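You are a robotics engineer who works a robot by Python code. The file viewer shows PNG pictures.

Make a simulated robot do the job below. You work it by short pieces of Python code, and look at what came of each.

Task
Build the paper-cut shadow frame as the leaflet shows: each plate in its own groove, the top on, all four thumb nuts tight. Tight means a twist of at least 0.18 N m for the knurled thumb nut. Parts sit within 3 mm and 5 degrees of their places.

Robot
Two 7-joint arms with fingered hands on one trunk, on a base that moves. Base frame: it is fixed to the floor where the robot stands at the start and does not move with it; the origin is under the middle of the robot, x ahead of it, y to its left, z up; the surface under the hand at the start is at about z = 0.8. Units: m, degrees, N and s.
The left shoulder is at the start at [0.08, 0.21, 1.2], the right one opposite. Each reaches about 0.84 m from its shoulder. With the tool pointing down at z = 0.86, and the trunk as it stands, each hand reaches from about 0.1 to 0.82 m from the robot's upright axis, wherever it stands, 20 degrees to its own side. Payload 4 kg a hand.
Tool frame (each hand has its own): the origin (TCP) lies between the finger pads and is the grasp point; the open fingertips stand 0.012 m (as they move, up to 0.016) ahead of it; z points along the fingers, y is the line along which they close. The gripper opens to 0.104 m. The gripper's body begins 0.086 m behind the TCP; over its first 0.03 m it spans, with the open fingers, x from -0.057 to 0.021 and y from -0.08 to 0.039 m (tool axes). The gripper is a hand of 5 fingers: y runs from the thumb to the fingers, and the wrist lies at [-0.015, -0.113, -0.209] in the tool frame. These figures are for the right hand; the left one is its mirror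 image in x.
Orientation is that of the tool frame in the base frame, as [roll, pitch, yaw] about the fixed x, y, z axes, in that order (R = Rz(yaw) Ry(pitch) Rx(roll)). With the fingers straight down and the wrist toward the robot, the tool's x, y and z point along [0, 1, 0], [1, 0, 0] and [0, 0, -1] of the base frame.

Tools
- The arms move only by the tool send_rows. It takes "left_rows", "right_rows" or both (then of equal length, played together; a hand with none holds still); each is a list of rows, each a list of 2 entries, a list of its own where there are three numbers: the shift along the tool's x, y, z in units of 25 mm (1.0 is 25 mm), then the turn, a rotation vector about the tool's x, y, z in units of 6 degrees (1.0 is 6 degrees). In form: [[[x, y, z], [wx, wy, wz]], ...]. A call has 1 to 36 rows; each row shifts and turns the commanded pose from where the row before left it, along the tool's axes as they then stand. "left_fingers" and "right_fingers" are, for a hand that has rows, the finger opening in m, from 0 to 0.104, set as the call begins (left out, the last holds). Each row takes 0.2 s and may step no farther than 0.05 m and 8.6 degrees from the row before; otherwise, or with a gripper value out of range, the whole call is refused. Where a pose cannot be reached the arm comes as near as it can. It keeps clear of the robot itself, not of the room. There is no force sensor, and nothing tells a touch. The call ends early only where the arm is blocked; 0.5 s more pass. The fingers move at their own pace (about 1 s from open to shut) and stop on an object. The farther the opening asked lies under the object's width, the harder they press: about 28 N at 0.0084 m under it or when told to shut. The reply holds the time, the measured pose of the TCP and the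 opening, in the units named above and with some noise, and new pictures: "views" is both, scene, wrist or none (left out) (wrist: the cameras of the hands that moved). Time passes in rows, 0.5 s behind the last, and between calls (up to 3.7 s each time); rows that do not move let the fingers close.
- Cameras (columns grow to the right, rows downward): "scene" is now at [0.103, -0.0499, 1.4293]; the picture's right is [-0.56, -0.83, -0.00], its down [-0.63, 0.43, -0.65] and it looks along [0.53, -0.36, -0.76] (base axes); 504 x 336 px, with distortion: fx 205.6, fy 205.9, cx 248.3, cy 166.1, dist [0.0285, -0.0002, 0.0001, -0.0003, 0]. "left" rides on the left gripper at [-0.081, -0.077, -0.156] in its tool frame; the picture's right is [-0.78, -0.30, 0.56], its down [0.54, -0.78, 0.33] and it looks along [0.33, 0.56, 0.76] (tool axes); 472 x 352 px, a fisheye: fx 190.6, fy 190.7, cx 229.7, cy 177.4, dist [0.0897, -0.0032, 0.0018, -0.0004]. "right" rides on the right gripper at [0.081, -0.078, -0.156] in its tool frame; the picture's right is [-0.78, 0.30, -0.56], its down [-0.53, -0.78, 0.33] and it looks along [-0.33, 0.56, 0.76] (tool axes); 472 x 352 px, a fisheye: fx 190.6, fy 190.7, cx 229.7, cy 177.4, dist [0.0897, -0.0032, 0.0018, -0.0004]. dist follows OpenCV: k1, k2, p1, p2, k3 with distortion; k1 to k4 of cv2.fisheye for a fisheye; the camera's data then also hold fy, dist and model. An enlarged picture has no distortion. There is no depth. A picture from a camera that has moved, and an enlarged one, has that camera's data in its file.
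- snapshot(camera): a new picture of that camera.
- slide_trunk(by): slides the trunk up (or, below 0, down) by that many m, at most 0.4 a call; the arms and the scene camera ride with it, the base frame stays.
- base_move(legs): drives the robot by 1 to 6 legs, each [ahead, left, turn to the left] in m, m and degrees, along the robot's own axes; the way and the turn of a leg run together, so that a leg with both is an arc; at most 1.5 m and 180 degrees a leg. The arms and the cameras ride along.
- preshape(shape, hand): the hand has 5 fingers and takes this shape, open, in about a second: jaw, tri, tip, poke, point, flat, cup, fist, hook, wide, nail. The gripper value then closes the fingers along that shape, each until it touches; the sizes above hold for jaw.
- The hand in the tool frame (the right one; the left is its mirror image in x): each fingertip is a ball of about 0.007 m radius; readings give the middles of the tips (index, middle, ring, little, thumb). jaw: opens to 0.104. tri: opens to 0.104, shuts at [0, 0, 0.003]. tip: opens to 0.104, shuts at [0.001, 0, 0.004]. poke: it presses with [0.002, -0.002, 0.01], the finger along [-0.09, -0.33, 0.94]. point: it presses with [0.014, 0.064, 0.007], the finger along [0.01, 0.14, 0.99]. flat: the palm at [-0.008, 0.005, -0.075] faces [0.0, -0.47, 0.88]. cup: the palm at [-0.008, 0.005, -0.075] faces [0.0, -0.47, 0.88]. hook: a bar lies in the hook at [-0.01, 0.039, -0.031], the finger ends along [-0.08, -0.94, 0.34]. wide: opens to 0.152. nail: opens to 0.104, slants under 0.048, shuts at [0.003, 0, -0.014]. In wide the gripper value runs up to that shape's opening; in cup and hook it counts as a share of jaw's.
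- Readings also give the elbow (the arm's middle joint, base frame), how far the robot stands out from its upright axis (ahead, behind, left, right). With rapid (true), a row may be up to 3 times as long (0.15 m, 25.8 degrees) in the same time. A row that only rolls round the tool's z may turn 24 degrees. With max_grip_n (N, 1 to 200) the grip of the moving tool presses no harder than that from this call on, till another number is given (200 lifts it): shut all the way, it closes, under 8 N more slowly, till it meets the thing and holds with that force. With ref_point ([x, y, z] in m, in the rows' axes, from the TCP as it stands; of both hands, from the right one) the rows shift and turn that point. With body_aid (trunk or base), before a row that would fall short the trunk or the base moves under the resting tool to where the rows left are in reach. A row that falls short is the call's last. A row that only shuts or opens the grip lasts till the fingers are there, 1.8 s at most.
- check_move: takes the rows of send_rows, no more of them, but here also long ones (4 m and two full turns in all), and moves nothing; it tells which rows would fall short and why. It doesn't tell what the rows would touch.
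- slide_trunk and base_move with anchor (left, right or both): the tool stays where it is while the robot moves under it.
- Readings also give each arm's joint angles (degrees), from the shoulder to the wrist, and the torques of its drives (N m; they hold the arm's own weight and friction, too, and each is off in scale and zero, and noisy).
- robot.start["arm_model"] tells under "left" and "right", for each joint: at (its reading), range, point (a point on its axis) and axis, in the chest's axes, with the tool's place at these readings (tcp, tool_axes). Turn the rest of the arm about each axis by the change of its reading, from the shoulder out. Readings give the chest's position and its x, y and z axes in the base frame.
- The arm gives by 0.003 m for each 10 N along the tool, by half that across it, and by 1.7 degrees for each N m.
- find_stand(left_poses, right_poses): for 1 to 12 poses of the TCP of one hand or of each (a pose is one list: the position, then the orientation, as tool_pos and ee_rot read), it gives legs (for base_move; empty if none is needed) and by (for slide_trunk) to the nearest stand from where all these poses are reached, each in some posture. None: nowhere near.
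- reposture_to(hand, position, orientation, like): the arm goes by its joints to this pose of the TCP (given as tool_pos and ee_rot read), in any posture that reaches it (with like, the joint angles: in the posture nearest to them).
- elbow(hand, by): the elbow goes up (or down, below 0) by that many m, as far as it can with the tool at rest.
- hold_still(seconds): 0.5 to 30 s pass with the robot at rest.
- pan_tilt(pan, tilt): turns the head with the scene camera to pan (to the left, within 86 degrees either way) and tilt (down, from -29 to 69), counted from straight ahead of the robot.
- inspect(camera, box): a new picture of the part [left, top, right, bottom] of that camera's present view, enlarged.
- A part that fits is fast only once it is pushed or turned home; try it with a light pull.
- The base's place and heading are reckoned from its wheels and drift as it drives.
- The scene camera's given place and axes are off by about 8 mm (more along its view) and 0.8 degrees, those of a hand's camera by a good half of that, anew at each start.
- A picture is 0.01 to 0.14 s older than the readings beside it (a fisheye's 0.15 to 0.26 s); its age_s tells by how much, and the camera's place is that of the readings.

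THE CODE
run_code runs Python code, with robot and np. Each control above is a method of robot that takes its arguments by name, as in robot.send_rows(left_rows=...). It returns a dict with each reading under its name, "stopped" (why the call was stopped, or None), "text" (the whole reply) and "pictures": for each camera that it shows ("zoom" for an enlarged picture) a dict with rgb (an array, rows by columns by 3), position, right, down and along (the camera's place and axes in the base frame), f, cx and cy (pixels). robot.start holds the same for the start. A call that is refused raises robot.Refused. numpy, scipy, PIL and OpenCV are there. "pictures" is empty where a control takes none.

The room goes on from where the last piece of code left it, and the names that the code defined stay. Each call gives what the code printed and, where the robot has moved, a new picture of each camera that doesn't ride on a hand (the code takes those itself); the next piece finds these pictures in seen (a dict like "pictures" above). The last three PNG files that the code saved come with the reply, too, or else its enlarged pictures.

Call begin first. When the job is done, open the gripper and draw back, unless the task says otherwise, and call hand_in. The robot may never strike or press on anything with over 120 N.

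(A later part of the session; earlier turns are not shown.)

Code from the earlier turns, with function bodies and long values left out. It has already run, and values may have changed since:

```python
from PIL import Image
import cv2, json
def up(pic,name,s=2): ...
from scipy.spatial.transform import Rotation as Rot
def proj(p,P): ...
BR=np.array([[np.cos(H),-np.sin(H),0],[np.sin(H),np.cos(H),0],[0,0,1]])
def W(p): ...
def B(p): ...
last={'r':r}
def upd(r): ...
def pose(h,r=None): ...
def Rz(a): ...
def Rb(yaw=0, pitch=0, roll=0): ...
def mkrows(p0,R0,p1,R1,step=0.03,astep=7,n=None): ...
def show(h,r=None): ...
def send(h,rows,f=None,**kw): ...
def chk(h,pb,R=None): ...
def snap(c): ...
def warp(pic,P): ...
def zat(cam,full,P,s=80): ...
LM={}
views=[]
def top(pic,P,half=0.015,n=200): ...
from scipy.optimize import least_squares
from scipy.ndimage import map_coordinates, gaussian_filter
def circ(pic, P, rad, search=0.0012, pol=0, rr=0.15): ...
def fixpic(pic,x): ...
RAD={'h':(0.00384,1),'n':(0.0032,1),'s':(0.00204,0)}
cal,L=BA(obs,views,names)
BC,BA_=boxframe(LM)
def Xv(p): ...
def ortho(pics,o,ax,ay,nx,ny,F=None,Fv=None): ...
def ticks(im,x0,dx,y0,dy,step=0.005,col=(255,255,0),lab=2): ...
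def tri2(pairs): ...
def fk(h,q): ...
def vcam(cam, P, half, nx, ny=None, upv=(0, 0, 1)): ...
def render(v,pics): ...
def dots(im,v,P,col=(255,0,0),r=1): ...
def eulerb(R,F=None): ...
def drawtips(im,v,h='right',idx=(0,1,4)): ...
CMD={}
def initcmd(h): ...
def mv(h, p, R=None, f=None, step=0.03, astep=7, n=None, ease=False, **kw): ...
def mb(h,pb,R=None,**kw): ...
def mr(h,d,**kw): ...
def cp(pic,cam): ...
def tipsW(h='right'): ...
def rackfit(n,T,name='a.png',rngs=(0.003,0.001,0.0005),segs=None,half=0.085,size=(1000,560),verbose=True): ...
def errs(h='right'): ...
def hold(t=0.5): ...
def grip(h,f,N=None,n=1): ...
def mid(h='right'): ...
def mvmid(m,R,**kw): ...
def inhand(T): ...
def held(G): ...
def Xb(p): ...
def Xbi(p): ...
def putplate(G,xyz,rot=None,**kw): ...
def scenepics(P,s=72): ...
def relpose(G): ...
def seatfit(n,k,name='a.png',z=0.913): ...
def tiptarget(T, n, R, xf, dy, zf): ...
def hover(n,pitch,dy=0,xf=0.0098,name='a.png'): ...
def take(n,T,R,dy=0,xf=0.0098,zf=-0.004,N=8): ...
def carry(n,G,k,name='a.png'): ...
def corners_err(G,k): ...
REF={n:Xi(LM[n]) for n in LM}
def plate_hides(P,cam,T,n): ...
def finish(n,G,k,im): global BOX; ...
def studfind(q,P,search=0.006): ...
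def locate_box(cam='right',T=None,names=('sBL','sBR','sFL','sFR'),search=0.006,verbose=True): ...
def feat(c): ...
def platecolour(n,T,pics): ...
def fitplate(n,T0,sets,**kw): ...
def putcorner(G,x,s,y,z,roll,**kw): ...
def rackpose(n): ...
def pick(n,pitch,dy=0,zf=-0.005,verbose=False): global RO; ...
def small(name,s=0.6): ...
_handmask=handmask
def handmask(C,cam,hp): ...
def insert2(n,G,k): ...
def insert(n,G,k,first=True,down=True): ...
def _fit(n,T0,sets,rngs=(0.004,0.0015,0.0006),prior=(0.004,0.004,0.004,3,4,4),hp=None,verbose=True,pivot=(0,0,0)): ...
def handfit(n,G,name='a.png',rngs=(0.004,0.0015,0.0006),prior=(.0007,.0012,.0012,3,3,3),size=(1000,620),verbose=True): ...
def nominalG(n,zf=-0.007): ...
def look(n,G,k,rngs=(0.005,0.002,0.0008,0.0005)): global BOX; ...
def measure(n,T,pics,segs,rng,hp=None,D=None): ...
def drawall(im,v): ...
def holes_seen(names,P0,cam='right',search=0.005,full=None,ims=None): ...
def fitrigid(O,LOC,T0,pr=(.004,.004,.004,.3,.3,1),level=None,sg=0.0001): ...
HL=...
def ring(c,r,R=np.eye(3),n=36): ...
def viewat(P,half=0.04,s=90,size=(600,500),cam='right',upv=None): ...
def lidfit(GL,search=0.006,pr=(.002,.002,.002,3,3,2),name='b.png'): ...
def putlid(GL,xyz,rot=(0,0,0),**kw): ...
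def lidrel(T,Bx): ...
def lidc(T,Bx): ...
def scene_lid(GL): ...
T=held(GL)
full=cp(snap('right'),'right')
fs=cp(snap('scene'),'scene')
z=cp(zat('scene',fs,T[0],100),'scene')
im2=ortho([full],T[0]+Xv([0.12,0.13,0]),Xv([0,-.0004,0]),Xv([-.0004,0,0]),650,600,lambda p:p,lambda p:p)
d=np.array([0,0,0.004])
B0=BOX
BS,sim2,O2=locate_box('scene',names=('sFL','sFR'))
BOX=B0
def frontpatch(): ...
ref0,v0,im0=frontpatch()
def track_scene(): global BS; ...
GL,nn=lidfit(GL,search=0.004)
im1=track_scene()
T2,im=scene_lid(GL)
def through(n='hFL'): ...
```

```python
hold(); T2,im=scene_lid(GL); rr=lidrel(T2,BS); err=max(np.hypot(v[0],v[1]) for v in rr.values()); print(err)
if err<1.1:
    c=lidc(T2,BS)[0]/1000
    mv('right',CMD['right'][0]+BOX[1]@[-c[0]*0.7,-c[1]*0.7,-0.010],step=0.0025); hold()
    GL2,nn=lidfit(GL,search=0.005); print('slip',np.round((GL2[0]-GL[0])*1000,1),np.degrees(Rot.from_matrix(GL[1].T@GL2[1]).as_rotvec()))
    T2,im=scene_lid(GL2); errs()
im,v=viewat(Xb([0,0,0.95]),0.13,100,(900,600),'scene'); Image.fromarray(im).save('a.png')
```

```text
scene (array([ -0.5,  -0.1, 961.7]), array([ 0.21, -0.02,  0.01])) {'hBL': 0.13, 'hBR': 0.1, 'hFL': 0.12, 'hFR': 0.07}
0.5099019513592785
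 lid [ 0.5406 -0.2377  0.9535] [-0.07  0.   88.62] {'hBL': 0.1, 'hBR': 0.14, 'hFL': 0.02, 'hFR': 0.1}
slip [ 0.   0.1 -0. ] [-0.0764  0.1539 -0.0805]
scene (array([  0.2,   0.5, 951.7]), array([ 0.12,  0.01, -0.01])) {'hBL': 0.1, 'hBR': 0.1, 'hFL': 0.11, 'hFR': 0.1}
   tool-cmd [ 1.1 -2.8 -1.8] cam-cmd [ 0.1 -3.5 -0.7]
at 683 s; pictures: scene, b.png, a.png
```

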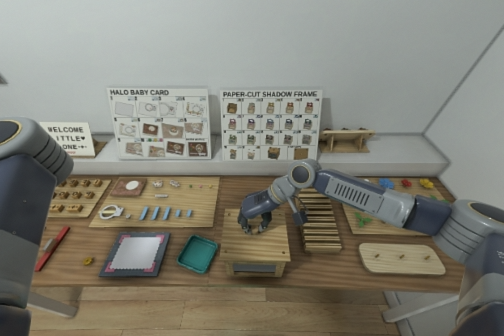

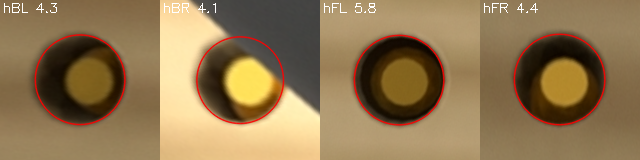

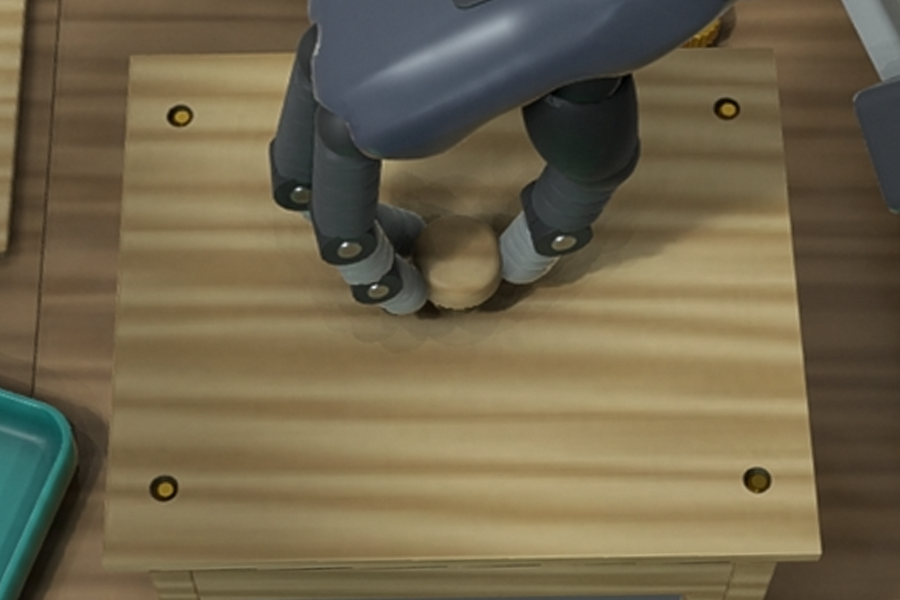

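```python
mv('right',CMD['right'][0]+BOX[1]@[0,-0.0002,-0.012],step=0.0025); hold(); errs()
grip('right',0.046,n=4); hold()
mr('right',(0,0,0.05),step=0.012); hold()
BOX,sim,O=locate_box(); Image.fromarray(sim).save('b.png')
full=cp(snap('right'),'right'); out=[]
for n in ['sFL','sBR']:
    P=Xb(REF[n]); im,v=viewat(P-[0,0,0.008],0.014,40,(450,450))
    for z,c in [(0.9406,(255,0,0)),(0.9426,(0,255,0))]: dots(im,v,ring(P-[0,0,0.9524-z],0.00384,n=18),c)
    out.append(im)
Image.fromarray(np.hstack(out)).save('a.png')
```

```text
tool-cmd [ 0.6 -2.1  0.4] cam-cmd [-0.5 -1.5 -0. ]
 box right d [-1.1 -1.7  1.6] [-0.04 -0.14 -1.42] sBL:0.04 sBR:0.06 sFL:0.03 sFR:0.05
at 689 s; pictures: scene, b.png, a.png
```

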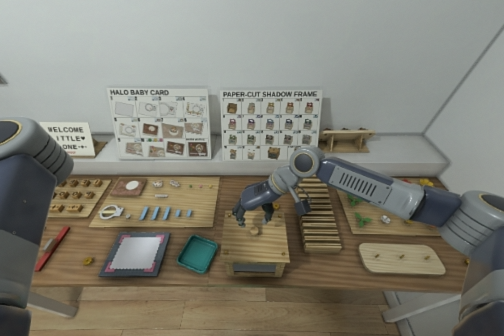

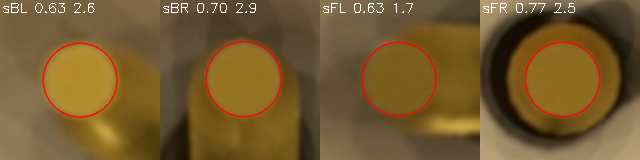

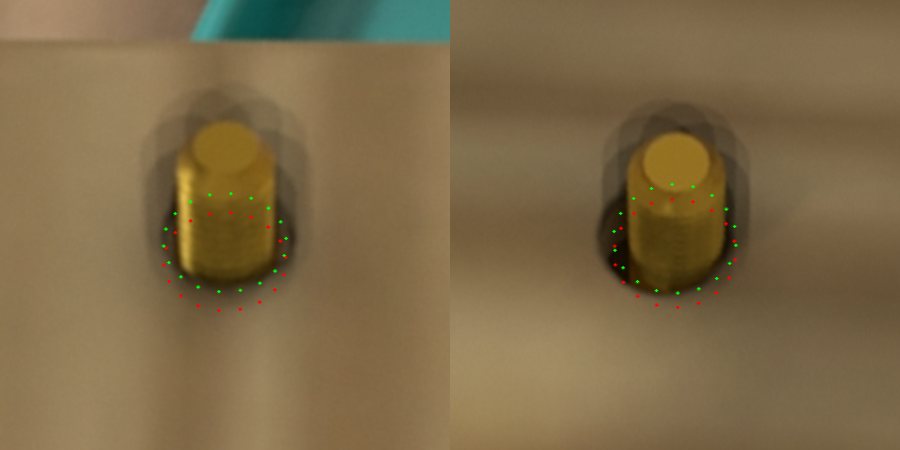

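```python
mb('right',[0.66,-0.29,1.03],Rb(88,2)); mb('right',[0.78,-0.30,1.0],Rb(60,2)); hold(); show('right'); errs()
full=cp(snap('right'),'right')
zs=[cp(zat('right',full,W(p),100),'right') for p in ([0.66,-0.32,0.81],[0.75,-0.36,0.81],[0.85,-0.39,0.81],[0.66,-0.42,0.83],[0.78,-0.44,0.85])]
im=ortho([full],[0.93,-0.22,0.81],[0,-.0004,0],[-.0004,0,0],750,900,W,W); im2=ortho(zs,[0.93,-0.22,0.81],[0,-.0004,0],[-.0004,0,0],750,900,W,W)
im=np.where(im2.sum(2,keepdims=True)>0,im2,im)
Image.fromarray(ticks(im,-0.22,-.0004,0.93,-.0004,0.01)).save('a.png'); print(B(full['position']))
fs=cp(snap('scene'),'scene'); z=cp(zat('scene',fs,W([0.82,-0.42,0.85]),90),'scene'); up(z,'b.png',2)
```

```text
right t=692 bench [ 0.7814 -0.3021  1.0007] roll,pitch,yaw [ 0.   1.9 59.9] w 0.0455 q [19.3, 76.2, -82.9, 41.1, 103.8, -55.1, -48.4] elb [ 0.459 -0.545  1.232] stop None
   tool-cmd [ 1.4 -2.1  0.7] cam-cmd [ 1.4 -2.4  0.7]
[ 0.6698 -0.335   1.1516]
at 692 s; pictures: scene, a.png, b.png
```

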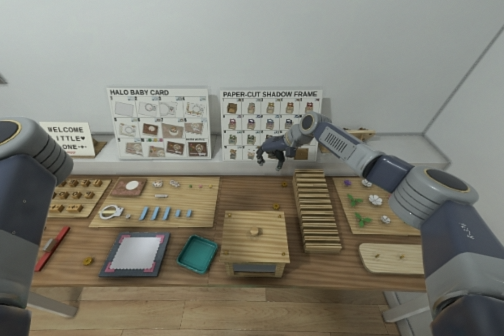

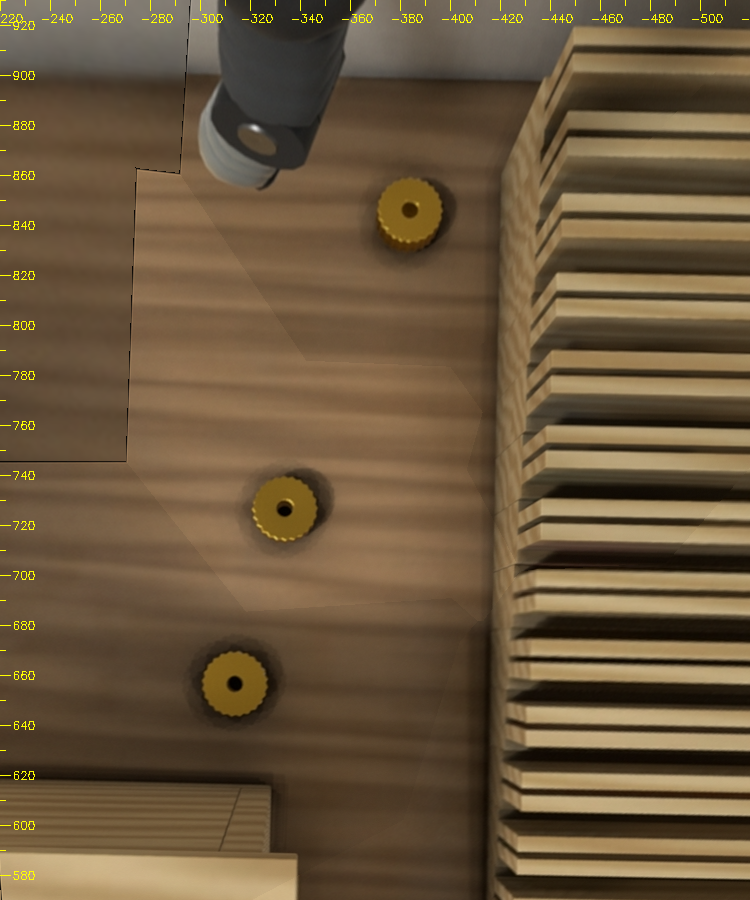

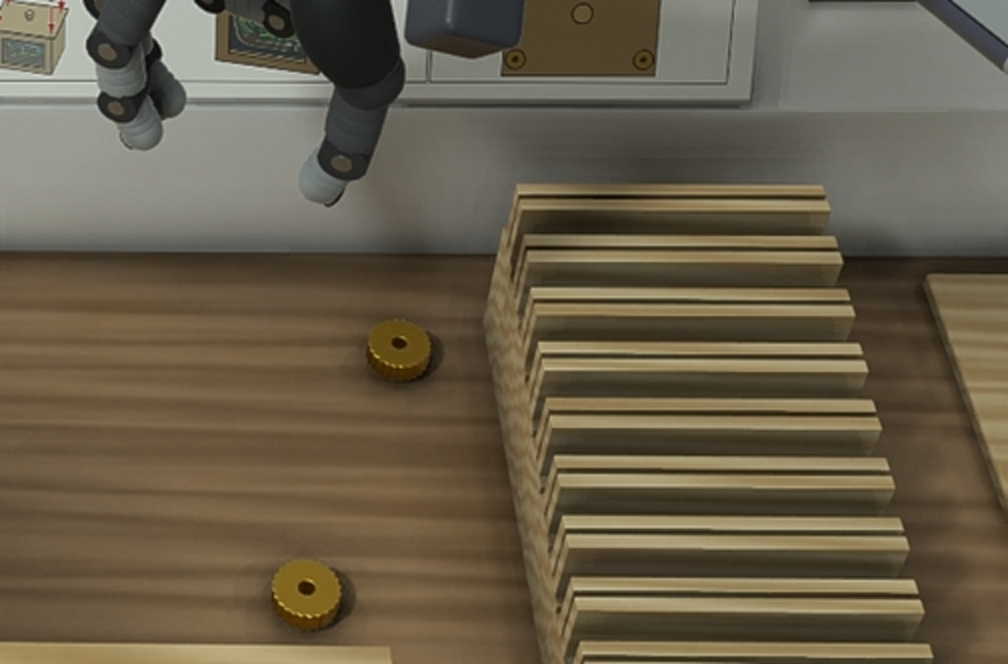

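```python
def nutrim(q,P,search=0.005):
    Q,r_,sc,im=circ(q,P,0.0032,search,1,0.04); Q,r_,sc,im=circ(q,Q,0.0032,0.0005,1,0.04)
    im,Gd=top(q,Q,0.018,360); f=gaussian_filter(im.astype(float),(1,1,0))+4
    br=np.clip((0.60-f[...,2]/f[...,1])/0.2,0,1)
    d=B(Q-q['position']); a0=np.arctan2(-d[0],-d[1]); a=a0+np.radians(np.linspace(-85,85,171)); rr=np.arange(110,150,0.5)
    v=map_coordinates(br,[179.5+rr[None]*np.sin(a)[:,None],179.5+rr[None]*np.cos(a)[:,None]],order=1)
    g=gaussian_filter(f,(0,0,0)); prof=np.stack([map_coordinates(g[...,k],[179.5+rr[None]*np.sin(a)[:,None],179.5+rr[None]*np.cos(a)[:,None]],order=1) for k in range(3)],-1)
    ins=prof[:,:6].mean(1,keepdims=True); out=prof[:,-6:].mean(1,keepdims=True); dd=ins-out
    t=np.clip(((prof-out)*dd).sum(-1)/np.maximum((dd**2).sum(-1),1),0,1); R_=(rr[0]+t.sum(1)*0.5)*0.1
    ok=(np.linalg.norm(dd[:,0],axis=1)>20)&(v[:,:6].mean(1)>0.7)&(v[:,-6:].mean(1)<0.5)
    A=np.c_[np.ones(len(a)),np.sin(a-a0)][ok]; x=least_squares(lambda x:A@x-R_[ok],[12.7,0],loss='soft_l1',f_scale=0.4).x
    return Q,x[0],x[1],int(ok.sum()),sc,im
for i in [0,2,3,6,8,9]:
    for n in ('n1','n2'):
        if n in views[i]['z'] and (i,n) not in [(3,'n2')]:
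            q=fixpic(views[i]['z'][n],cal['right']); o=nutrim(q,LM[n],0.003); print(i,n,np.round(o[1:5],3),round(np.linalg.norm(q['position']-LM[n]),3))
NP={'n1':LM['n1'],'n2':LM['n2'],'n3':W([0.6565,-0.3165,0.8124])}
Rn=Rb(88,2)
mv('right',NP['n2']+[0,0,0.16],Rn,f=0.042); mv('right',NP['n2']+[0,0,0.045],Rn,step=0.015); hold(); show('right'); errs()
full=cp(snap('right'),'right'); q=cp(zat('right',full,NP['n2'],60),'right'); o=nutrim(q,NP['n2'],0.007); print(B(o[0]),o[1:5])
im,v=viewat(o[0]+[0,0,0.012],0.04,80,(700,600)); dots(im,v,ring(o[0],0.013),(255,0,0)); dots(im,v,ring(o[0]-[0,0,0.012],0.013),(0,255,0)); drawtips(im,v); Image.fromarray(im).save('a.png')
```

```text
0 n1 [ 12.587   0.038 171.      2.082] 0.555
0 n2 [ 12.519   0.066 171.      2.517] 0.479
2 n1 [ 12.637  -0.08  171.      2.524] 0.465
2 n2 [ 12.503   0.016 171.      2.443] 0.399
3 n1 [ 12.401  -0.002 171.      2.184] 0.578
6 n1 [ 12.443   0.023 171.      2.197] 0.517
6 n2 [ 12.463   0.073 171.      2.538] 0.434
8 n1 [ 12.362   0.04  171.      2.145] 0.534
8 n2 [ 12.42    0.001 171.      2.402] 0.447
9 n1 [ 12.554   0.113 118.      2.277] 0.561
9 n2 [ 12.492   0.03  171.      2.513] 0.483
right t=697 bench [ 0.7294 -0.3382  0.8575] roll,pitch,yaw [-0.1  2.3 88. ] w 0.0421 q [7.8, 64.8, -73.9, 8.5, 112.3, -70.6, -102.7] elb [ 0.455 -0.482  1.174] stop None
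   tool-cmd [ 1.9 -1.6  0. ] cam-cmd [ 0.1 -1.7  0.6]
[ 0.7267 -0.3353  0.8125] (np.float64(12.442046661203872), np.float64(-0.056849065140309955), 171, np.float64(2.925192688924717))
at 697 s; pictures: scene, a.png
```

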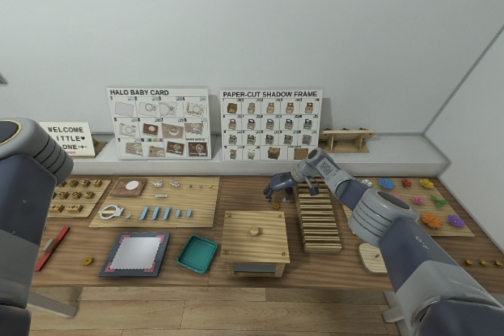

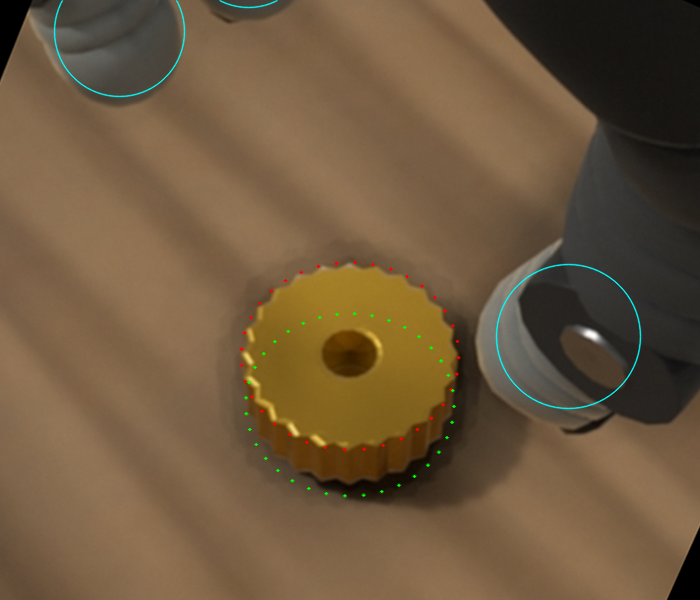

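```python
mr('right',(0,0,0.03),step=0.015)
r=upd(robot.slide_trunk(by=-0.12,anchor='right')); hold(); show('right'); errs(); show('left')
initcmd('right'); initcmd('left')
RIM=12.47
def nutfind(P,search=0.006,name=None,use=0.7):
    full=cp(snap('right'),'right'); q=cp(zat('right',full,P,56),'right'); Q,R_,sk,n,sc,im=nutrim(q,P,search)
    o=np.array(q['position']); s=1+use*(RIM/R_-1) if n>80 else 1; Q2=o+(Q-o)*s
    print(' nut',np.round(B(Q2)*1000,1),'rim %.2f n %d sc %.1f'%(R_,n,sc))
    if sc<1.8: Image.fromarray(im).save('a.png'); raise RuntimeError('nut not found')
    return Q2
mv('right',NP['n2']+[0,0,0.04],Rn,step=0.012); hold(); show('right'); errs()
Pn=nutfind(NP['n2'])
```

```text
right t=701 bench [ 0.7268 -0.3381  0.8877] roll,pitch,yaw [-0.1  2.2 88. ] w 0.0421 q [23.3, 76.3, -80.6, 39.7, 112.5, -74.8, -79.0] elb [ 0.452 -0.561  1.113] stop None
   tool-cmd [-0.6 -1.5  0.2] cam-cmd [-1.1 -3.2  2.3]
left t=701 bench [0.4488 0.3271 1.0303] roll,pitch,yaw [ 0.1 15.1 -0.2] w 0.1037 q [26.4, 95.4, 91.5, 98.0, -49.1, -115.0, -114.7] elb [0.468 0.106 1.216] stop None
right t=704 bench [ 0.7281 -0.3338  0.8499] roll,pitch,yaw [ 0.   2.1 88.1] w 0.0421 q [20.7, 72.7, -79.9, 35.1, 111.1, -73.1, -82.7] elb [ 0.453 -0.55   1.094] stop None
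   tool-cmd [ 0.7  2.7 -2.6] cam-cmd [ 0.4  3.  -0.9]
 nut [ 726.9 -339.   814. ] rim 12.62 n 171 sc 3.0
at 704 s; pictures: scene, 2360_zoom.png
```

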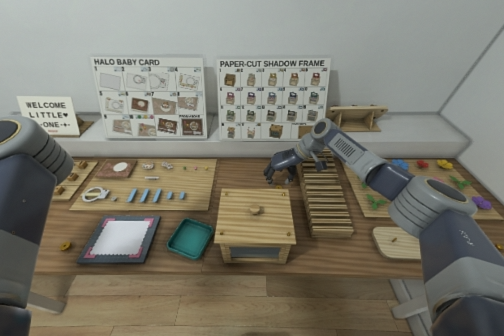

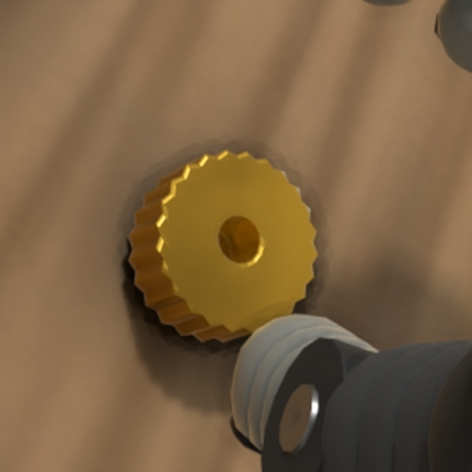

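```python
def nutgrab(Pn,R,dz=-0.0005,N=6,name='a.png'):
    off=R@np.array([0,0.001,0])
    mv('right',Pn+off+[0,0,0.016],R,step=0.008); hold()
    Pn=nutfind(Pn,0.004)
    mv('right',Pn+off+[0,0,dz],R,step=0.003); hold(); errs()
    i1,v=viewat(Pn,0.035,80,(520,440)); drawtips(i1,v); ft0=last['r']['right_fingertips']
    grip('right',0.0,N); hold(); ft=last['r']['right_fingertips']; print(ft0[0],ft0[4],'->',last['r']['right_gripper_width'],ft[0],ft[1],ft[4])
    i2,v=viewat(Pn,0.035,80,(520,440)); drawtips(i2,v)
    mr('right',(0,0,0.03),step=0.008); hold(); ft=last['r']['right_fingertips']; print(last['r']['right_gripper_width'],ft[0],ft[1],ft[4])
    i3,v=viewat(Pn+[0,0,0.03],0.035,80,(520,440)); dots(i3,v,ring(Pn+[0,0,0.03],0.013))
    Image.fromarray(np.hstack([i1,i2,i3])).save(name)
    return inhand((Pn+[0,0,0.03],np.eye(3)))
GN=nutgrab(Pn,Rn)
```

```text
nut [ 726.  -337.5  813.9] rim 12.46 n 171 sc 3.1
   tool-cmd [ 2.2 -0.5 -0.8] cam-cmd [ 1.3 -0.9  0.5]
[0.0094, 0.0275, 0.0035] [-0.0004, -0.0292, 0.0039] -> 0.0161 [0.0095, 0.013, 0.0041] [-0.0084, 0.0147, 0.0047] [-0.0005, -0.02, 0.0029]
0.0161 [0.0095, 0.013, 0.0041] [-0.0084, 0.0147, 0.0047] [-0.0005, -0.02, 0.0029]
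at 711 s; pictures: scene, a.png
```

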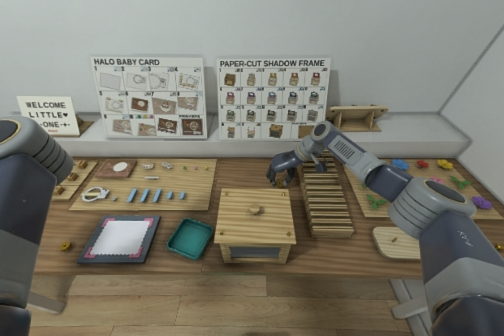

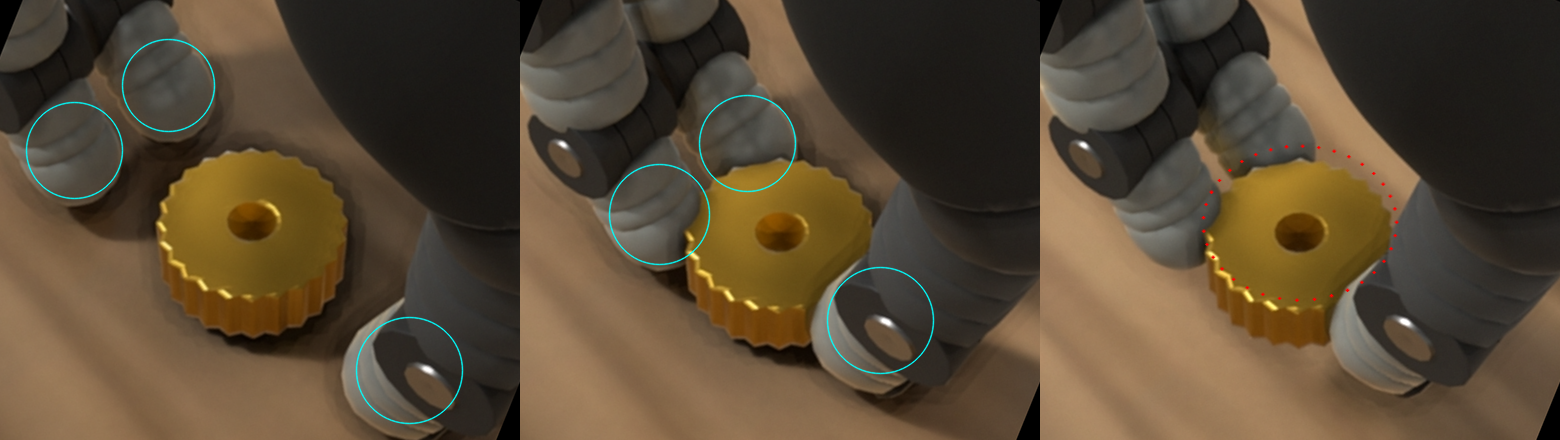

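```python
def studfind(q,P,search=0.006):
    half=0.018;n=180;res=2*half/n; im,Gd=top(q,P,half,n); f=im.astype(float)+4
    br=np.clip((0.54-f[...,2]/f[...,1])/0.14,0,1)*np.clip((1.62-f[...,0]/f[...,1])/0.12,0,1)
    o=np.array(q['position']); m=np.zeros((n,n),np.uint8)
    for dz in np.linspace(0,0.010,11):
        Q=P-[0,0,dz]; s=(o[2]-P[2])/(o[2]-Q[2]); d=B(o+(Q-o)*s-P); r_=(0.00204 if dz==0 else 0.00295)*s
        cv2.circle(m,(int((n/2-.5-d[1]/res)*16),int((n/2-.5-d[0]/res)*16)),int(r_/res*16),1,-1,cv2.LINE_8,4)
    ring_=cv2.dilate(m,cv2.getStructuringElement(cv2.MORPH_ELLIPSE,(15,15)))-m
    K=(m/m.sum()-ring_/ring_.sum()).astype(np.float32)
    S=int(search/res); c=cv2.matchTemplate(np.pad(br,S).astype(np.float32),K,cv2.TM_CCORR)
    j=np.unravel_index(c.argmax(),c.shape)
    Q=P+W([-(j[0]-S)*res,-(j[1]-S)*res,0])
    Q2,r_,sc,im=circ(q,Q,0.00204,0.0006,0,0.02)
    return Q2,float(c.max())+0.1,sc,im
STUDS=['sBL','sBR','sFL','sFR']; FREE=list(STUDS)
def nutpos(GN): return held(GN)[0]
def putnut(GN,s,ztop,R,dxy=(0,0),**kw):
    return mv('right',Xb([REF[s][0]+dxy[0],REF[s][1]+dxy[1],ztop])-R@GN[0],R,**kw)
def nutstereo(GN,s,marks=None):
    global BOX,BS
    marks=marks or [m for m in FREE if m!=s]
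    BOX,sim,O=locate_box(names=marks,verbose=False)
    B0=BOX; BOX=BS; BS,sim2,O2=locate_box('scene',names=marks,verbose=False,search=0.008); BOX=B0
    P=nutpos(GN); full=cp(snap('right'),'right'); q=cp(zat('right',full,P,50),'right')
    Q,r_,sc,i1=circ(q,P,0.0032,0.004,1,0.04); Q,r_,sc,i1=circ(q,Q,0.0032,0.0005,1,0.04)
    z=scenepics(BS[0]+BS[1]@Xbi(P),50)
    Q2,r2,sc2,i2=circ(z,Q,0.0032,0.003,1,0.04); Q2,r2,sc2,i2=circ(z,Q2,0.0032,0.0005,1,0.04)
    X3=tri2([(q['position'],Q),(z['position'],Q2)]); miss=np.linalg.norm(np.cross(X3-q['position'],(Q-q['position'])/np.linalg.norm(Q-q['position'])))
    d=lambda X_:np.round((Xbi(X_)-REF[s]*[1,1,0])*1000,1)
    print(' marks',[o[0] for o in O],[o[0] for o in O2],'wrist',d(Q),'sc %.1f'%sc,'scene',d(Q2),'sc %.1f'%sc2,'tri',d(X3),'miss %.2f'%(miss*1000),'in hand',np.round(inhand((Q,np.eye(3)))[0]*1000,1),np.round(inhand((X3,np.eye(3)))[0]*1000,1))
    Image.fromarray(np.hstack([sim,sim2,i1,i2])).save('b.png')
    return Q,X3,sc2,miss
BOX=(BC+W([0.0005,0.001,0]),Rz(BA_+0.05)); BS=(BC+W([-0.001,0.001,0.001]),Rz(BA_+0.05))
p=B(CMD['right'][0]); mb('right',[p[0],p[1],1.0],step=0.02)
putnut(GN,'sFR',1.0,Rn); putnut(GN,'sFR',0.985,Rn,step=0.008); hold(); show('right'); errs()
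Q,X3,sc2,miss=nutstereo(GN,'sFR')
im,v=viewat(nutpos(GN)-[0,0,0.015],0.04,60,(600,560),'scene'); i2,v=viewat(nutpos(GN)-[0,0,0.015],0.04,80,(600,560)); Image.fromarray(np.hstack([im,i2])).save('a.png')
```

```text
right t=717 bench [ 0.4814 -0.3172  0.9843] roll,pitch,yaw [ 0.1  2.1 87.9] w 0.0161 q [58.0, 82.3, -83.4, 113.2, 107.8, -66.7, -36.5] elb [ 0.333 -0.694  1.142] stop None
   tool-cmd [ 2.   2.2 -0.2] cam-cmd [ 1.6  2.5 -0.5]
 marks ['sBR', 'sFL'] ['sBL', 'sFL'] wrist [  0.3   1.3 984.6] sc 2.7 scene [  0.6   2.2 984.6] sc 1.9 tri [  1.1   1.9 983.5] miss 0.14 in hand [ 1.3 -2.5 -0.6] [ 0.5 -1.8  0.6]
at 717 s; pictures: scene, b.png, a.png
```

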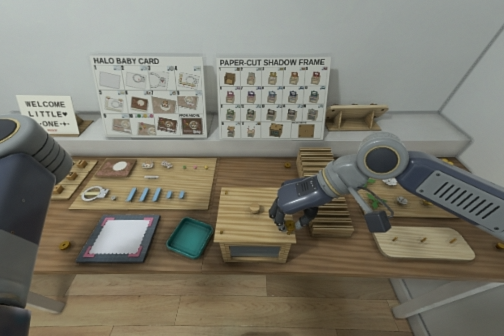

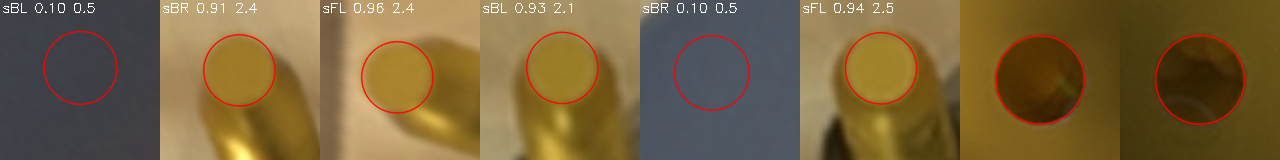

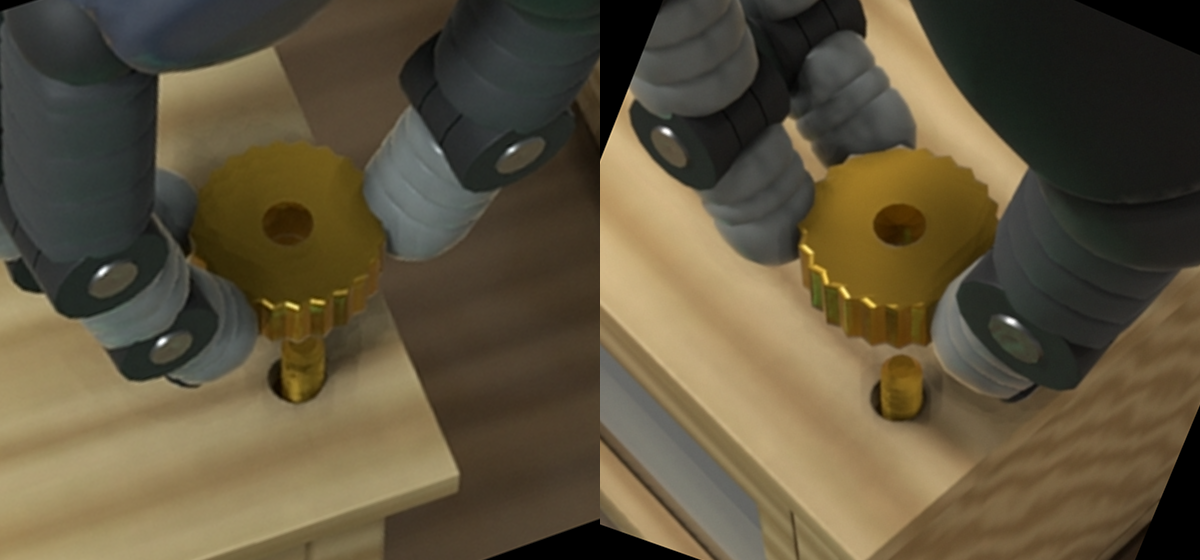

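```python
_hm=handmask
def locate_box(cam='right',T=None,names=('sBL','sBR','sFL','sFR'),search=0.006,verbose=True,force=()):
    full=cp(snap(cam),cam); O=[];ims=[]; o=np.array(full['position'])
    for n in names:
        P=Xb(REF[n]); u,v=proj(full,P)
        if cam!='scene' and (np.hypot(u-230,v-177)>215 or not 12<v<340): continue
        if cam=='right' and n not in force and not all(_handmask(P+W([[0.002,0,0],[-0.002,0,0],[0,0.002,0],[0,-0.002,0]]),o,(*CMD['right'],0.02))): continue
        q=cp(zat(cam,full,P,56),cam)
        if n[0]=='s': Q,m,sc,im=studfind(q,P,search)
        else:
            Q,r_,sc,im=circ(q,P,0.0032,search,0,0.04); Q,r_,sc,im=circ(q,Q,0.0032,0.0005,0,0.04); m=1 if sc>1.8 else 0
        cv2.putText(im,'%s %.2f %.1f'%(n,m,sc),(2,12),cv2.FONT_HERSHEY_SIMPLEX,.45,(255,255,255),1); ims.append(im)
        if m>0.66 and sc>1.3: O.append((n,Q,q))
    if not O: return BOX,np.hstack(ims+[np.zeros((160,4,3),np.uint8)]),O
    c=Xb([0,0,0.9524])
    def mk(x):
        R=Rot.from_rotvec(x[3:]).as_matrix(); return c+x[:3]+R@(BOX[0]-c),R@BOX[1]
    def rs(x):
        p,R=mk(x); return np.array([np.cross(p+R@REF[n]-o,(Q-o)/np.linalg.norm(Q-o)) for n,Q,q in O])
    pr=np.array([.004,.004,.002,np.radians(2),np.radians(2),np.radians(.6)])
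    f=lambda x:np.r_[(rs(x)/0.0001).ravel(),x/pr,mk(x)[1][:2,2]/np.radians(.2)]
    s=least_squares(f,np.zeros(6),x_scale=pr)
    e=np.linalg.norm(rs(s.x),axis=1)*1000
    if verbose or e.max()>0.25: print(' box',cam,'at',np.round(B(c+s.x[:3])*1000,1),eulerb(mk(s.x)[1]),' '.join('%s:%.2f'%(n,x) for (n,_,_),x in zip(O,e)))
    return mk(s.x),np.hstack(ims),(O if e.max()<0.4 else [])
GN=inhand((X3,np.eye(3)))
putnut(GN,'sFR',0.9685,Rn,step=0.004); hold(); errs()
Q,X3,sc2,miss=nutstereo(GN,'sFR')
im,v=viewat(nutpos(GN)-[0,0,0.01],0.03,50,(500,460),'scene'); i2,v=viewat(nutpos(GN)-[0,0,0.01],0.03,70,(500,460)); Image.fromarray(np.hstack([im,i2])).save('a.png')
```

```text
tool-cmd [ 1.5  0.1 -0.6] cam-cmd [0.6 0.4 0.6]
 marks ['sBR', 'sFL'] ['sBL', 'sFL'] wrist [ -0.2  -1.  969.5] sc 2.7 scene [  0.2  -0.8 969.5] sc 1.8 tri [  0.1  -0.8 969.4] miss 0.20 in hand [ 0.7 -1.8  0.6] [ 0.5 -1.7  0.8]
at 718 s; pictures: scene, b.png, a.png
```

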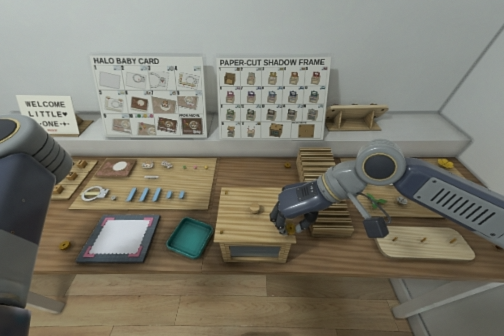

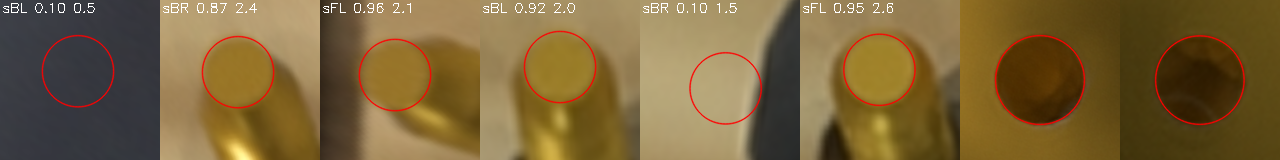

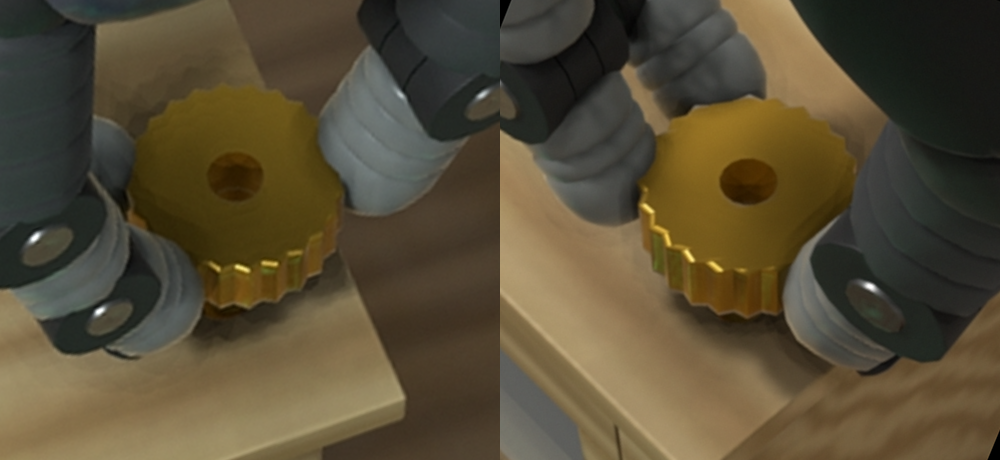

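```python
GN=inhand((X3,np.eye(3)))
putnut(GN,'sFR',0.9605,Rn,dxy=(0,-0.0002),step=0.0015); hold(); errs(); print(last['r']['right_fingertips'])
Q,X3,sc2,miss=nutstereo(GN,'sFR')
im,v=viewat(nutpos(GN)-[0,0,0.01],0.03,50,(500,460),'scene'); i2,v=viewat(nutpos(GN)-[0,0,0.01],0.03,70,(500,460)); Image.fromarray(np.hstack([im,i2])).save('a.png')
for y in (150,130,-20,-50): chk('right',B(CMD['right'][0]),Rb(y,0))
```

```text
tool-cmd [1.5 0.1 0.1] cam-cmd [ 0.   0.  -1.3]
[[0.0095, 0.013, 0.0041], [-0.0084, 0.0147, 0.0047], [-0.0246, -0.0042, -0.0662], [-0.0364, -0.0059, -0.0712], [-0.0005, -0.0185, 0.0031]]
 marks ['sBR', 'sFL'] ['sBL', 'sFL'] wrist [ -0.1  -0.  959.5] sc 2.7 scene [  0.2   0.1 959.5] sc 2.1 tri [  0.1   0.1 959.5] miss 0.14 in hand [ 0.7 -1.7  0.8] [ 0.5 -1.7  0.8]
every row is in reach
right fingertips at the last pose, as now bent (base frame): [[0.295, -0.48, 0.956], [0.309, -0.468, 0.956], [0.333, -0.473, 1.026], [0.343, -0.467, 1.031], [0.321, -0.5, 0.957]]
every row is in reach
right fingertips at the last pose, as now bent (base frame): [[0.298, -0.475, 0.956], [0.315, -0.469, 0.956], [0.335, -0.481, 1.026], [0.348, -0.48, 1.031], [0.316, -0.503, 0.957]]
every row is in reach
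right fingertips at the last pose, as now bent (base frame): [[0.326, -0.487, 0.956], [0.314, -0.501, 0.956], [0.29, -0.5, 1.026], [0.28, -0.507, 1.031], [0.296, -0.472, 0.957]]
every row is in reach
right fingertips at the last pose, as now bent (base frame): [[0.322, -0.494, 0.956], [0.305, -0.5, 0.956], [0.285, -0.487, 1.026], [0.273, -0.489, 1.031], [0.304, -0.466, 0.957]]
at 720 s; pictures: scene, b.png, a.png
```

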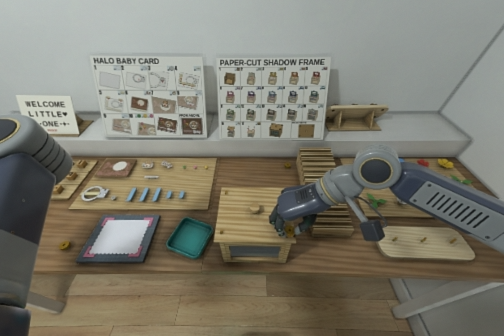

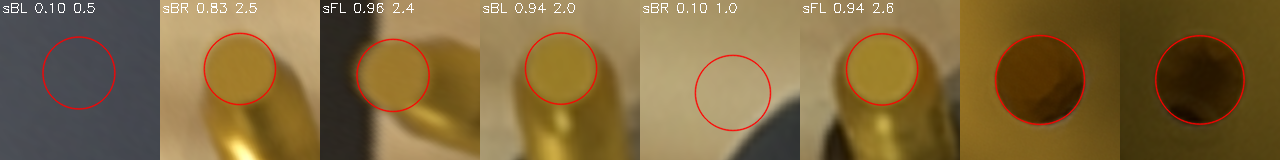

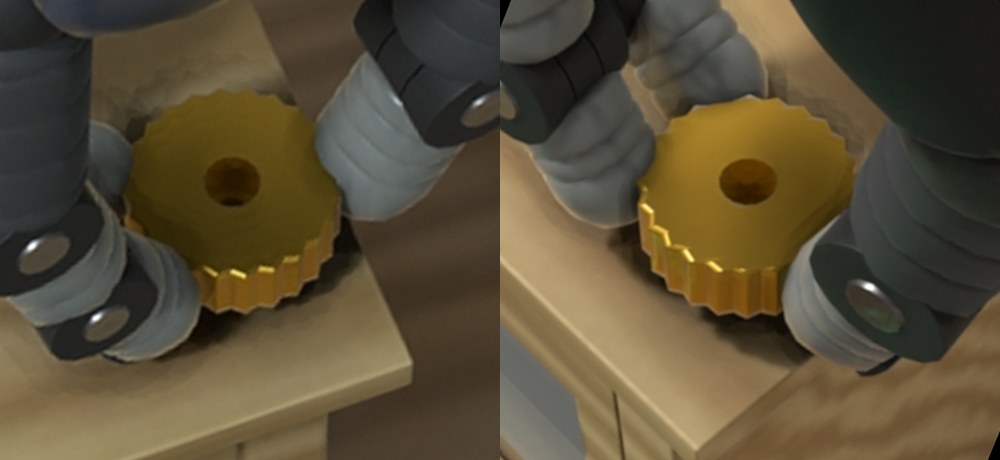

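```python
grip('right',0.038,n=3); hold()
Q,X3,sc2,miss=nutstereo(GN,'sFR')
im,v=viewat(nutpos(GN)-[0,0,0.01],0.03,50,(500,460),'scene'); i2,v=viewat(nutpos(GN)-[0,0,0.01],0.03,70,(500,460)); Image.fromarray(np.hstack([im,i2])).save('a.png')
print(last['r']['right_fingertips'])
```

```text
marks ['sBR', 'sFL'] ['sBL', 'sFL'] wrist [ -1.   -0.4 959.7] sc 2.5 scene [ -0.6   0.5 959.7] sc 2.3 tri [ -0.2   0.3 958.5] miss 0.16 in hand [ 1.5 -2.2  0.7] [ 0.8 -1.5  2. ]
[[0.008, 0.0259, 0.0041], [-0.0086, 0.0265, 0.0032], [-0.0252, -0.0069, -0.0559], [-0.0366, -0.0086, -0.0626], [-0.0002, -0.0272, 0.0037]]
at 723 s; pictures: scene, b.png, a.png
```

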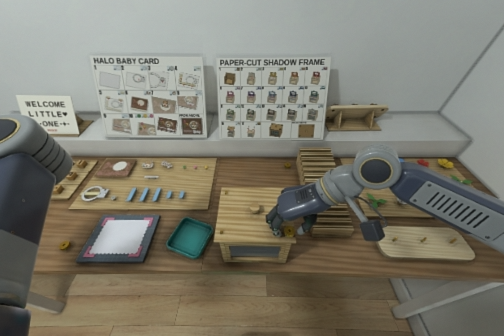

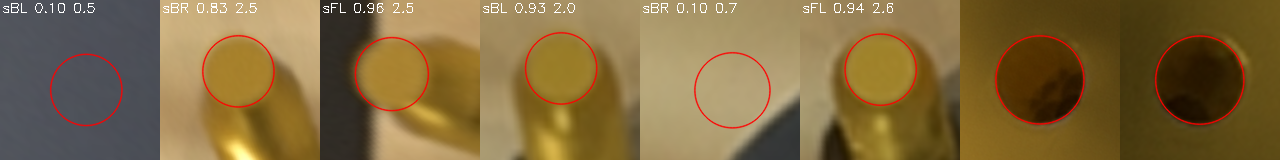

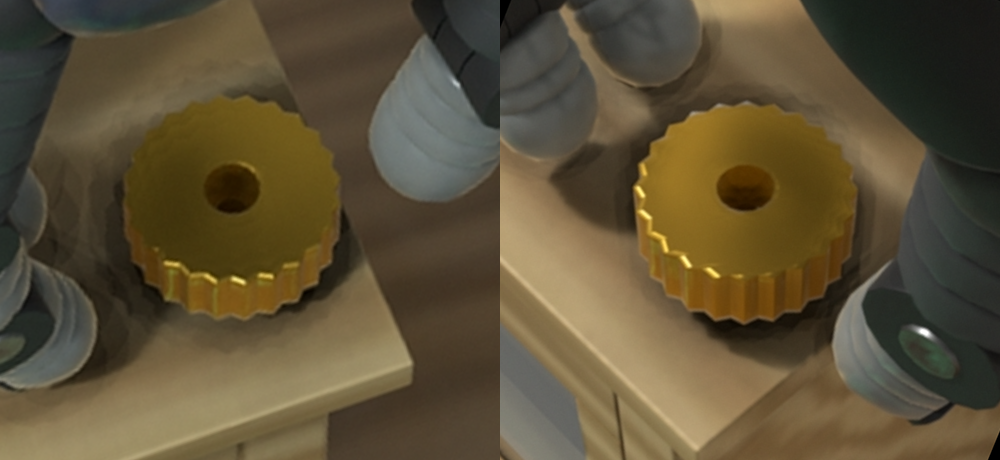

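```python
NH=np.array([0.0003,-0.0015,0.0])   # where the nut's top centre should be in the hand
def arc(Pn,y0,y1,da=8,f=None,dz=0,pitch=1,**kw):
    n=max(1,int(np.ceil(abs(y1-y0)/da))); rows=[]; p0,R0=CMD['right']
    for i in range(1,n+1):
        R=Rb(y0+(y1-y0)*i/n,pitch); p=Pn+[0,0,dz*i/n]-R@NH; rows+=mkrows(p0,R0,p,R,n=1); p0,R0=p,R
    r=send('right',rows,f,**kw); CMD['right']=(p0,R0)
    if r['stopped']: show('right'); initcmd('right'); raise RuntimeError('stopped')
    return r
def nuthole(P,search=0.005):
    full=cp(snap('right'),'right'); q=cp(zat('right',full,P,56),'right'); Q,R_,sk,n,sc,im=nutrim(q,P,search); return Q,R_,n,sc,q
Pn=Xb([*REF['sFR'][:2],0.9585]); Ph=Pn+[0,0,0.004]
mv('right',Ph-Rb(88,1)@NH,Rb(88,1),f=0.046,step=0.004)
y=88
for y1 in (130,90,50,10,-30):
    arc(Ph,y,y1); y=y1; hold(); Q,R_,n,sc,q=nuthole(Pn,0.007); pm,Rm=pose('right')
    print(y,'nut off',np.round(B(Q-Pn)*1000,1),'rim %.2f sc %.1f'%(R_,sc),'rd',np.round(B(pm-CMD['right'][0])*1000,1),last['r']['right_joint angles'],np.round(B(last['r']['right_elbow']),2))
```

```text
130 nut off [ 0.6 -1.5  0. ] rim 12.63 sc 2.4 rd [ 0.9  1.2 -0.6] [43.3, 78.4, -83.4, 96.0, 116.4, -88.9, -76.1] [ 0.39 -0.65  1.13]
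90 nut off [0.6 0.1 0. ] rim 12.66 sc 2.5 rd [1.1 1.1 0.1] [57.9, 79.5, -87.1, 112.3, 105.2, -66.3, -40.1] [ 0.33 -0.69  1.13]
50 nut off [-0.5  1.7  0. ] rim 12.66 sc 2.9 rd [ 1.3 -0.3 -0.9] [62.3, 85.8, -92.3, 128.9, 72.7, -54.9, 20.5] [ 0.32 -0.7   1.17]
10 nut off [-0.7  2.7  0. ] rim 12.53 sc 2.6 rd [1.5 0.2 2. ] [45.5, 84.6, -91.3, 136.0, 47.6, -86.7, 80.8] [ 0.39 -0.66  1.15]
-30 nut off [1.6 2.1 0. ] rim 12.78 sc 2.6 rd [0.7 0.7 0.6] [22.8, 89.7, -94.0, 126.9, 58.7, -112.8, 129.0] [ 0.46 -0.56  1.19]
at 733 s; pictures: scene, 2477_zoom.png, 2481_zoom.png, 2485_zoom.png
```

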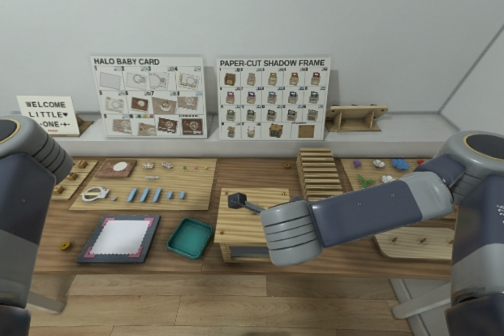

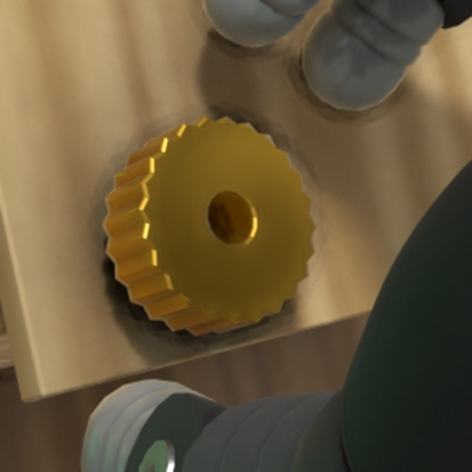

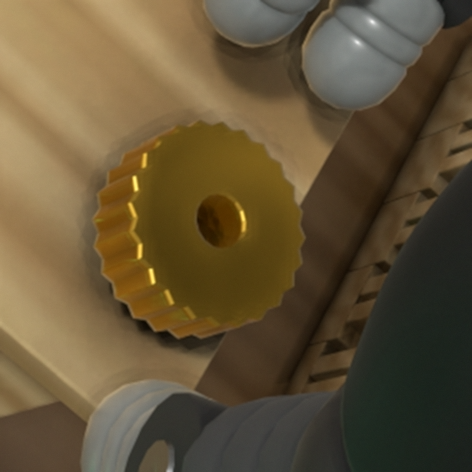

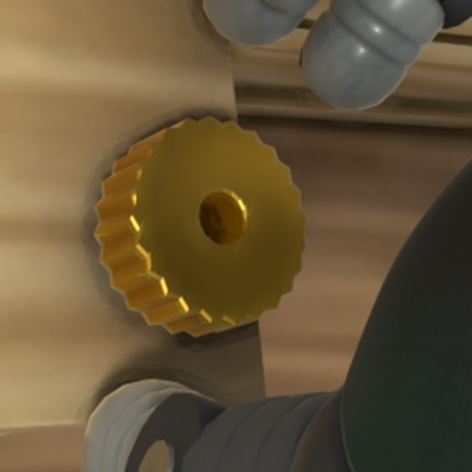

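```python
def knurl(q,Q,Ns=(24,)):
    d=B(Q-q['position']); a0=np.arctan2(d[1],d[0]); a=a0+np.radians(np.linspace(-170,170,681))
    P=Q+np.stack([np.c_[r*np.cos(a),r*np.sin(a),0*a] for r in (0.0122,0.0125,0.0128)])@BR.T
    im=warp(q,P)[0].astype(float).mean(0)+4; ok=np.abs(a-a0)<np.radians(95)
    s=np.log(im[:,2]/im[:,1]); s=s-gaussian_filter(s,20); s=np.clip(s,-.2,.2)*ok
    return [np.sum(-s*np.exp(1j*N*a))/ok.sum() for N in Ns]
Q,R_,n,sc,q=nuthole(Pn,0.007); print(np.round(np.abs(knurl(q,Q,range(18,32))),3))
def phase(P):
    Q,R_,n,sc,q=nuthole(P,0.006); k=knurl(q,Q)[0]; return np.degrees(np.angle(k))/24%15,abs(k),Q,q
def tipstr():
    ft=np.array(last['r']['right_fingertips'])[[0,1,4]]*1000; return str(np.round(ft,1).tolist())
Pn=Pn+W([0.001,0.001,0]); 
arc(Pn+[0,0,0.004],-30,130,da=12); mv('right',Pn-Rb(130,1)@NH,Rb(130,1),f=0.040,step=0.003); hold()
print('open',phase(Pn)[:2])
grip('right',0.0,4); hold(); y=130; print(y,phase(Pn)[:2],tipstr())
for y1 in (125,90,50,10,-30):
    arc(Pn,y,y1,da=6); y=y1; hold(); ph,amp,Q,q=phase(Pn); pm,Rm=pose('right')
    print(y,'phase-yaw %.1f amp %.2f'%((ph-y)%15,amp),'off',np.round(B(Q-Pn)*1000,1),tipstr(),'rd',np.round(B(pm-CMD['right'][0])*1000,1))
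im,v=viewat(Pn,0.03,70,(500,460)); Image.fromarray(im).save('a.png')
```

```text
[0.01  0.018 0.022 0.019 0.017 0.062 0.074 0.02  0.032 0.023 0.014 0.017 0.004 0.008]
open (np.float64(0.19859624068493922), np.float64(0.07124129774278834))
130 (np.float64(0.012495835452583433), np.float64(0.07238206006951767)) [[9.2, 11.7, 4.3], [-9.1, 14.9, 3.9], [0.3, -20.7, 3.1]]
125 phase-yaw 7.7 amp 0.07 off [-0.4 -0.1  0. ] [[9.3, 13.2, 4.9], [-8.1, 14.7, 4.6], [1.3, -20.1, 3.3]] rd [-0.  -1.2 -0.7]
90 phase-yaw 8.9 amp 0.05 off [-0.5 -0.8  0. ] [[9.3, 13.2, 4.9], [-9.2, 15.4, 3.9], [0.4, -20.1, 2.7]] rd [1.2 1.5 0.6]
50 phase-yaw 9.8 amp 0.04 off [-0.8 -0.   0. ] [[9.3, 13.2, 4.9], [-9.2, 15.4, 3.9], [0.4, -20.1, 2.7]] rd [0.3 0.7 1.7]
10 phase-yaw 11.1 amp 0.06 off [-0.5 -0.1  0. ] [[9.3, 13.2, 4.9], [-8.1, 15.2, 5.3], [0.0, -19.7, 2.1]] rd [1.4 0.5 1.3]
-30 phase-yaw 11.2 amp 0.06 off [ 0.2 -0.1  0. ] [[9.3, 14.6, 4.7], [-7.8, 15.1, 4.3], [0.2, -19.0, 2.7]] rd [ 1.4  1.8 -0.1]
at 750 s; pictures: scene, a.png
```

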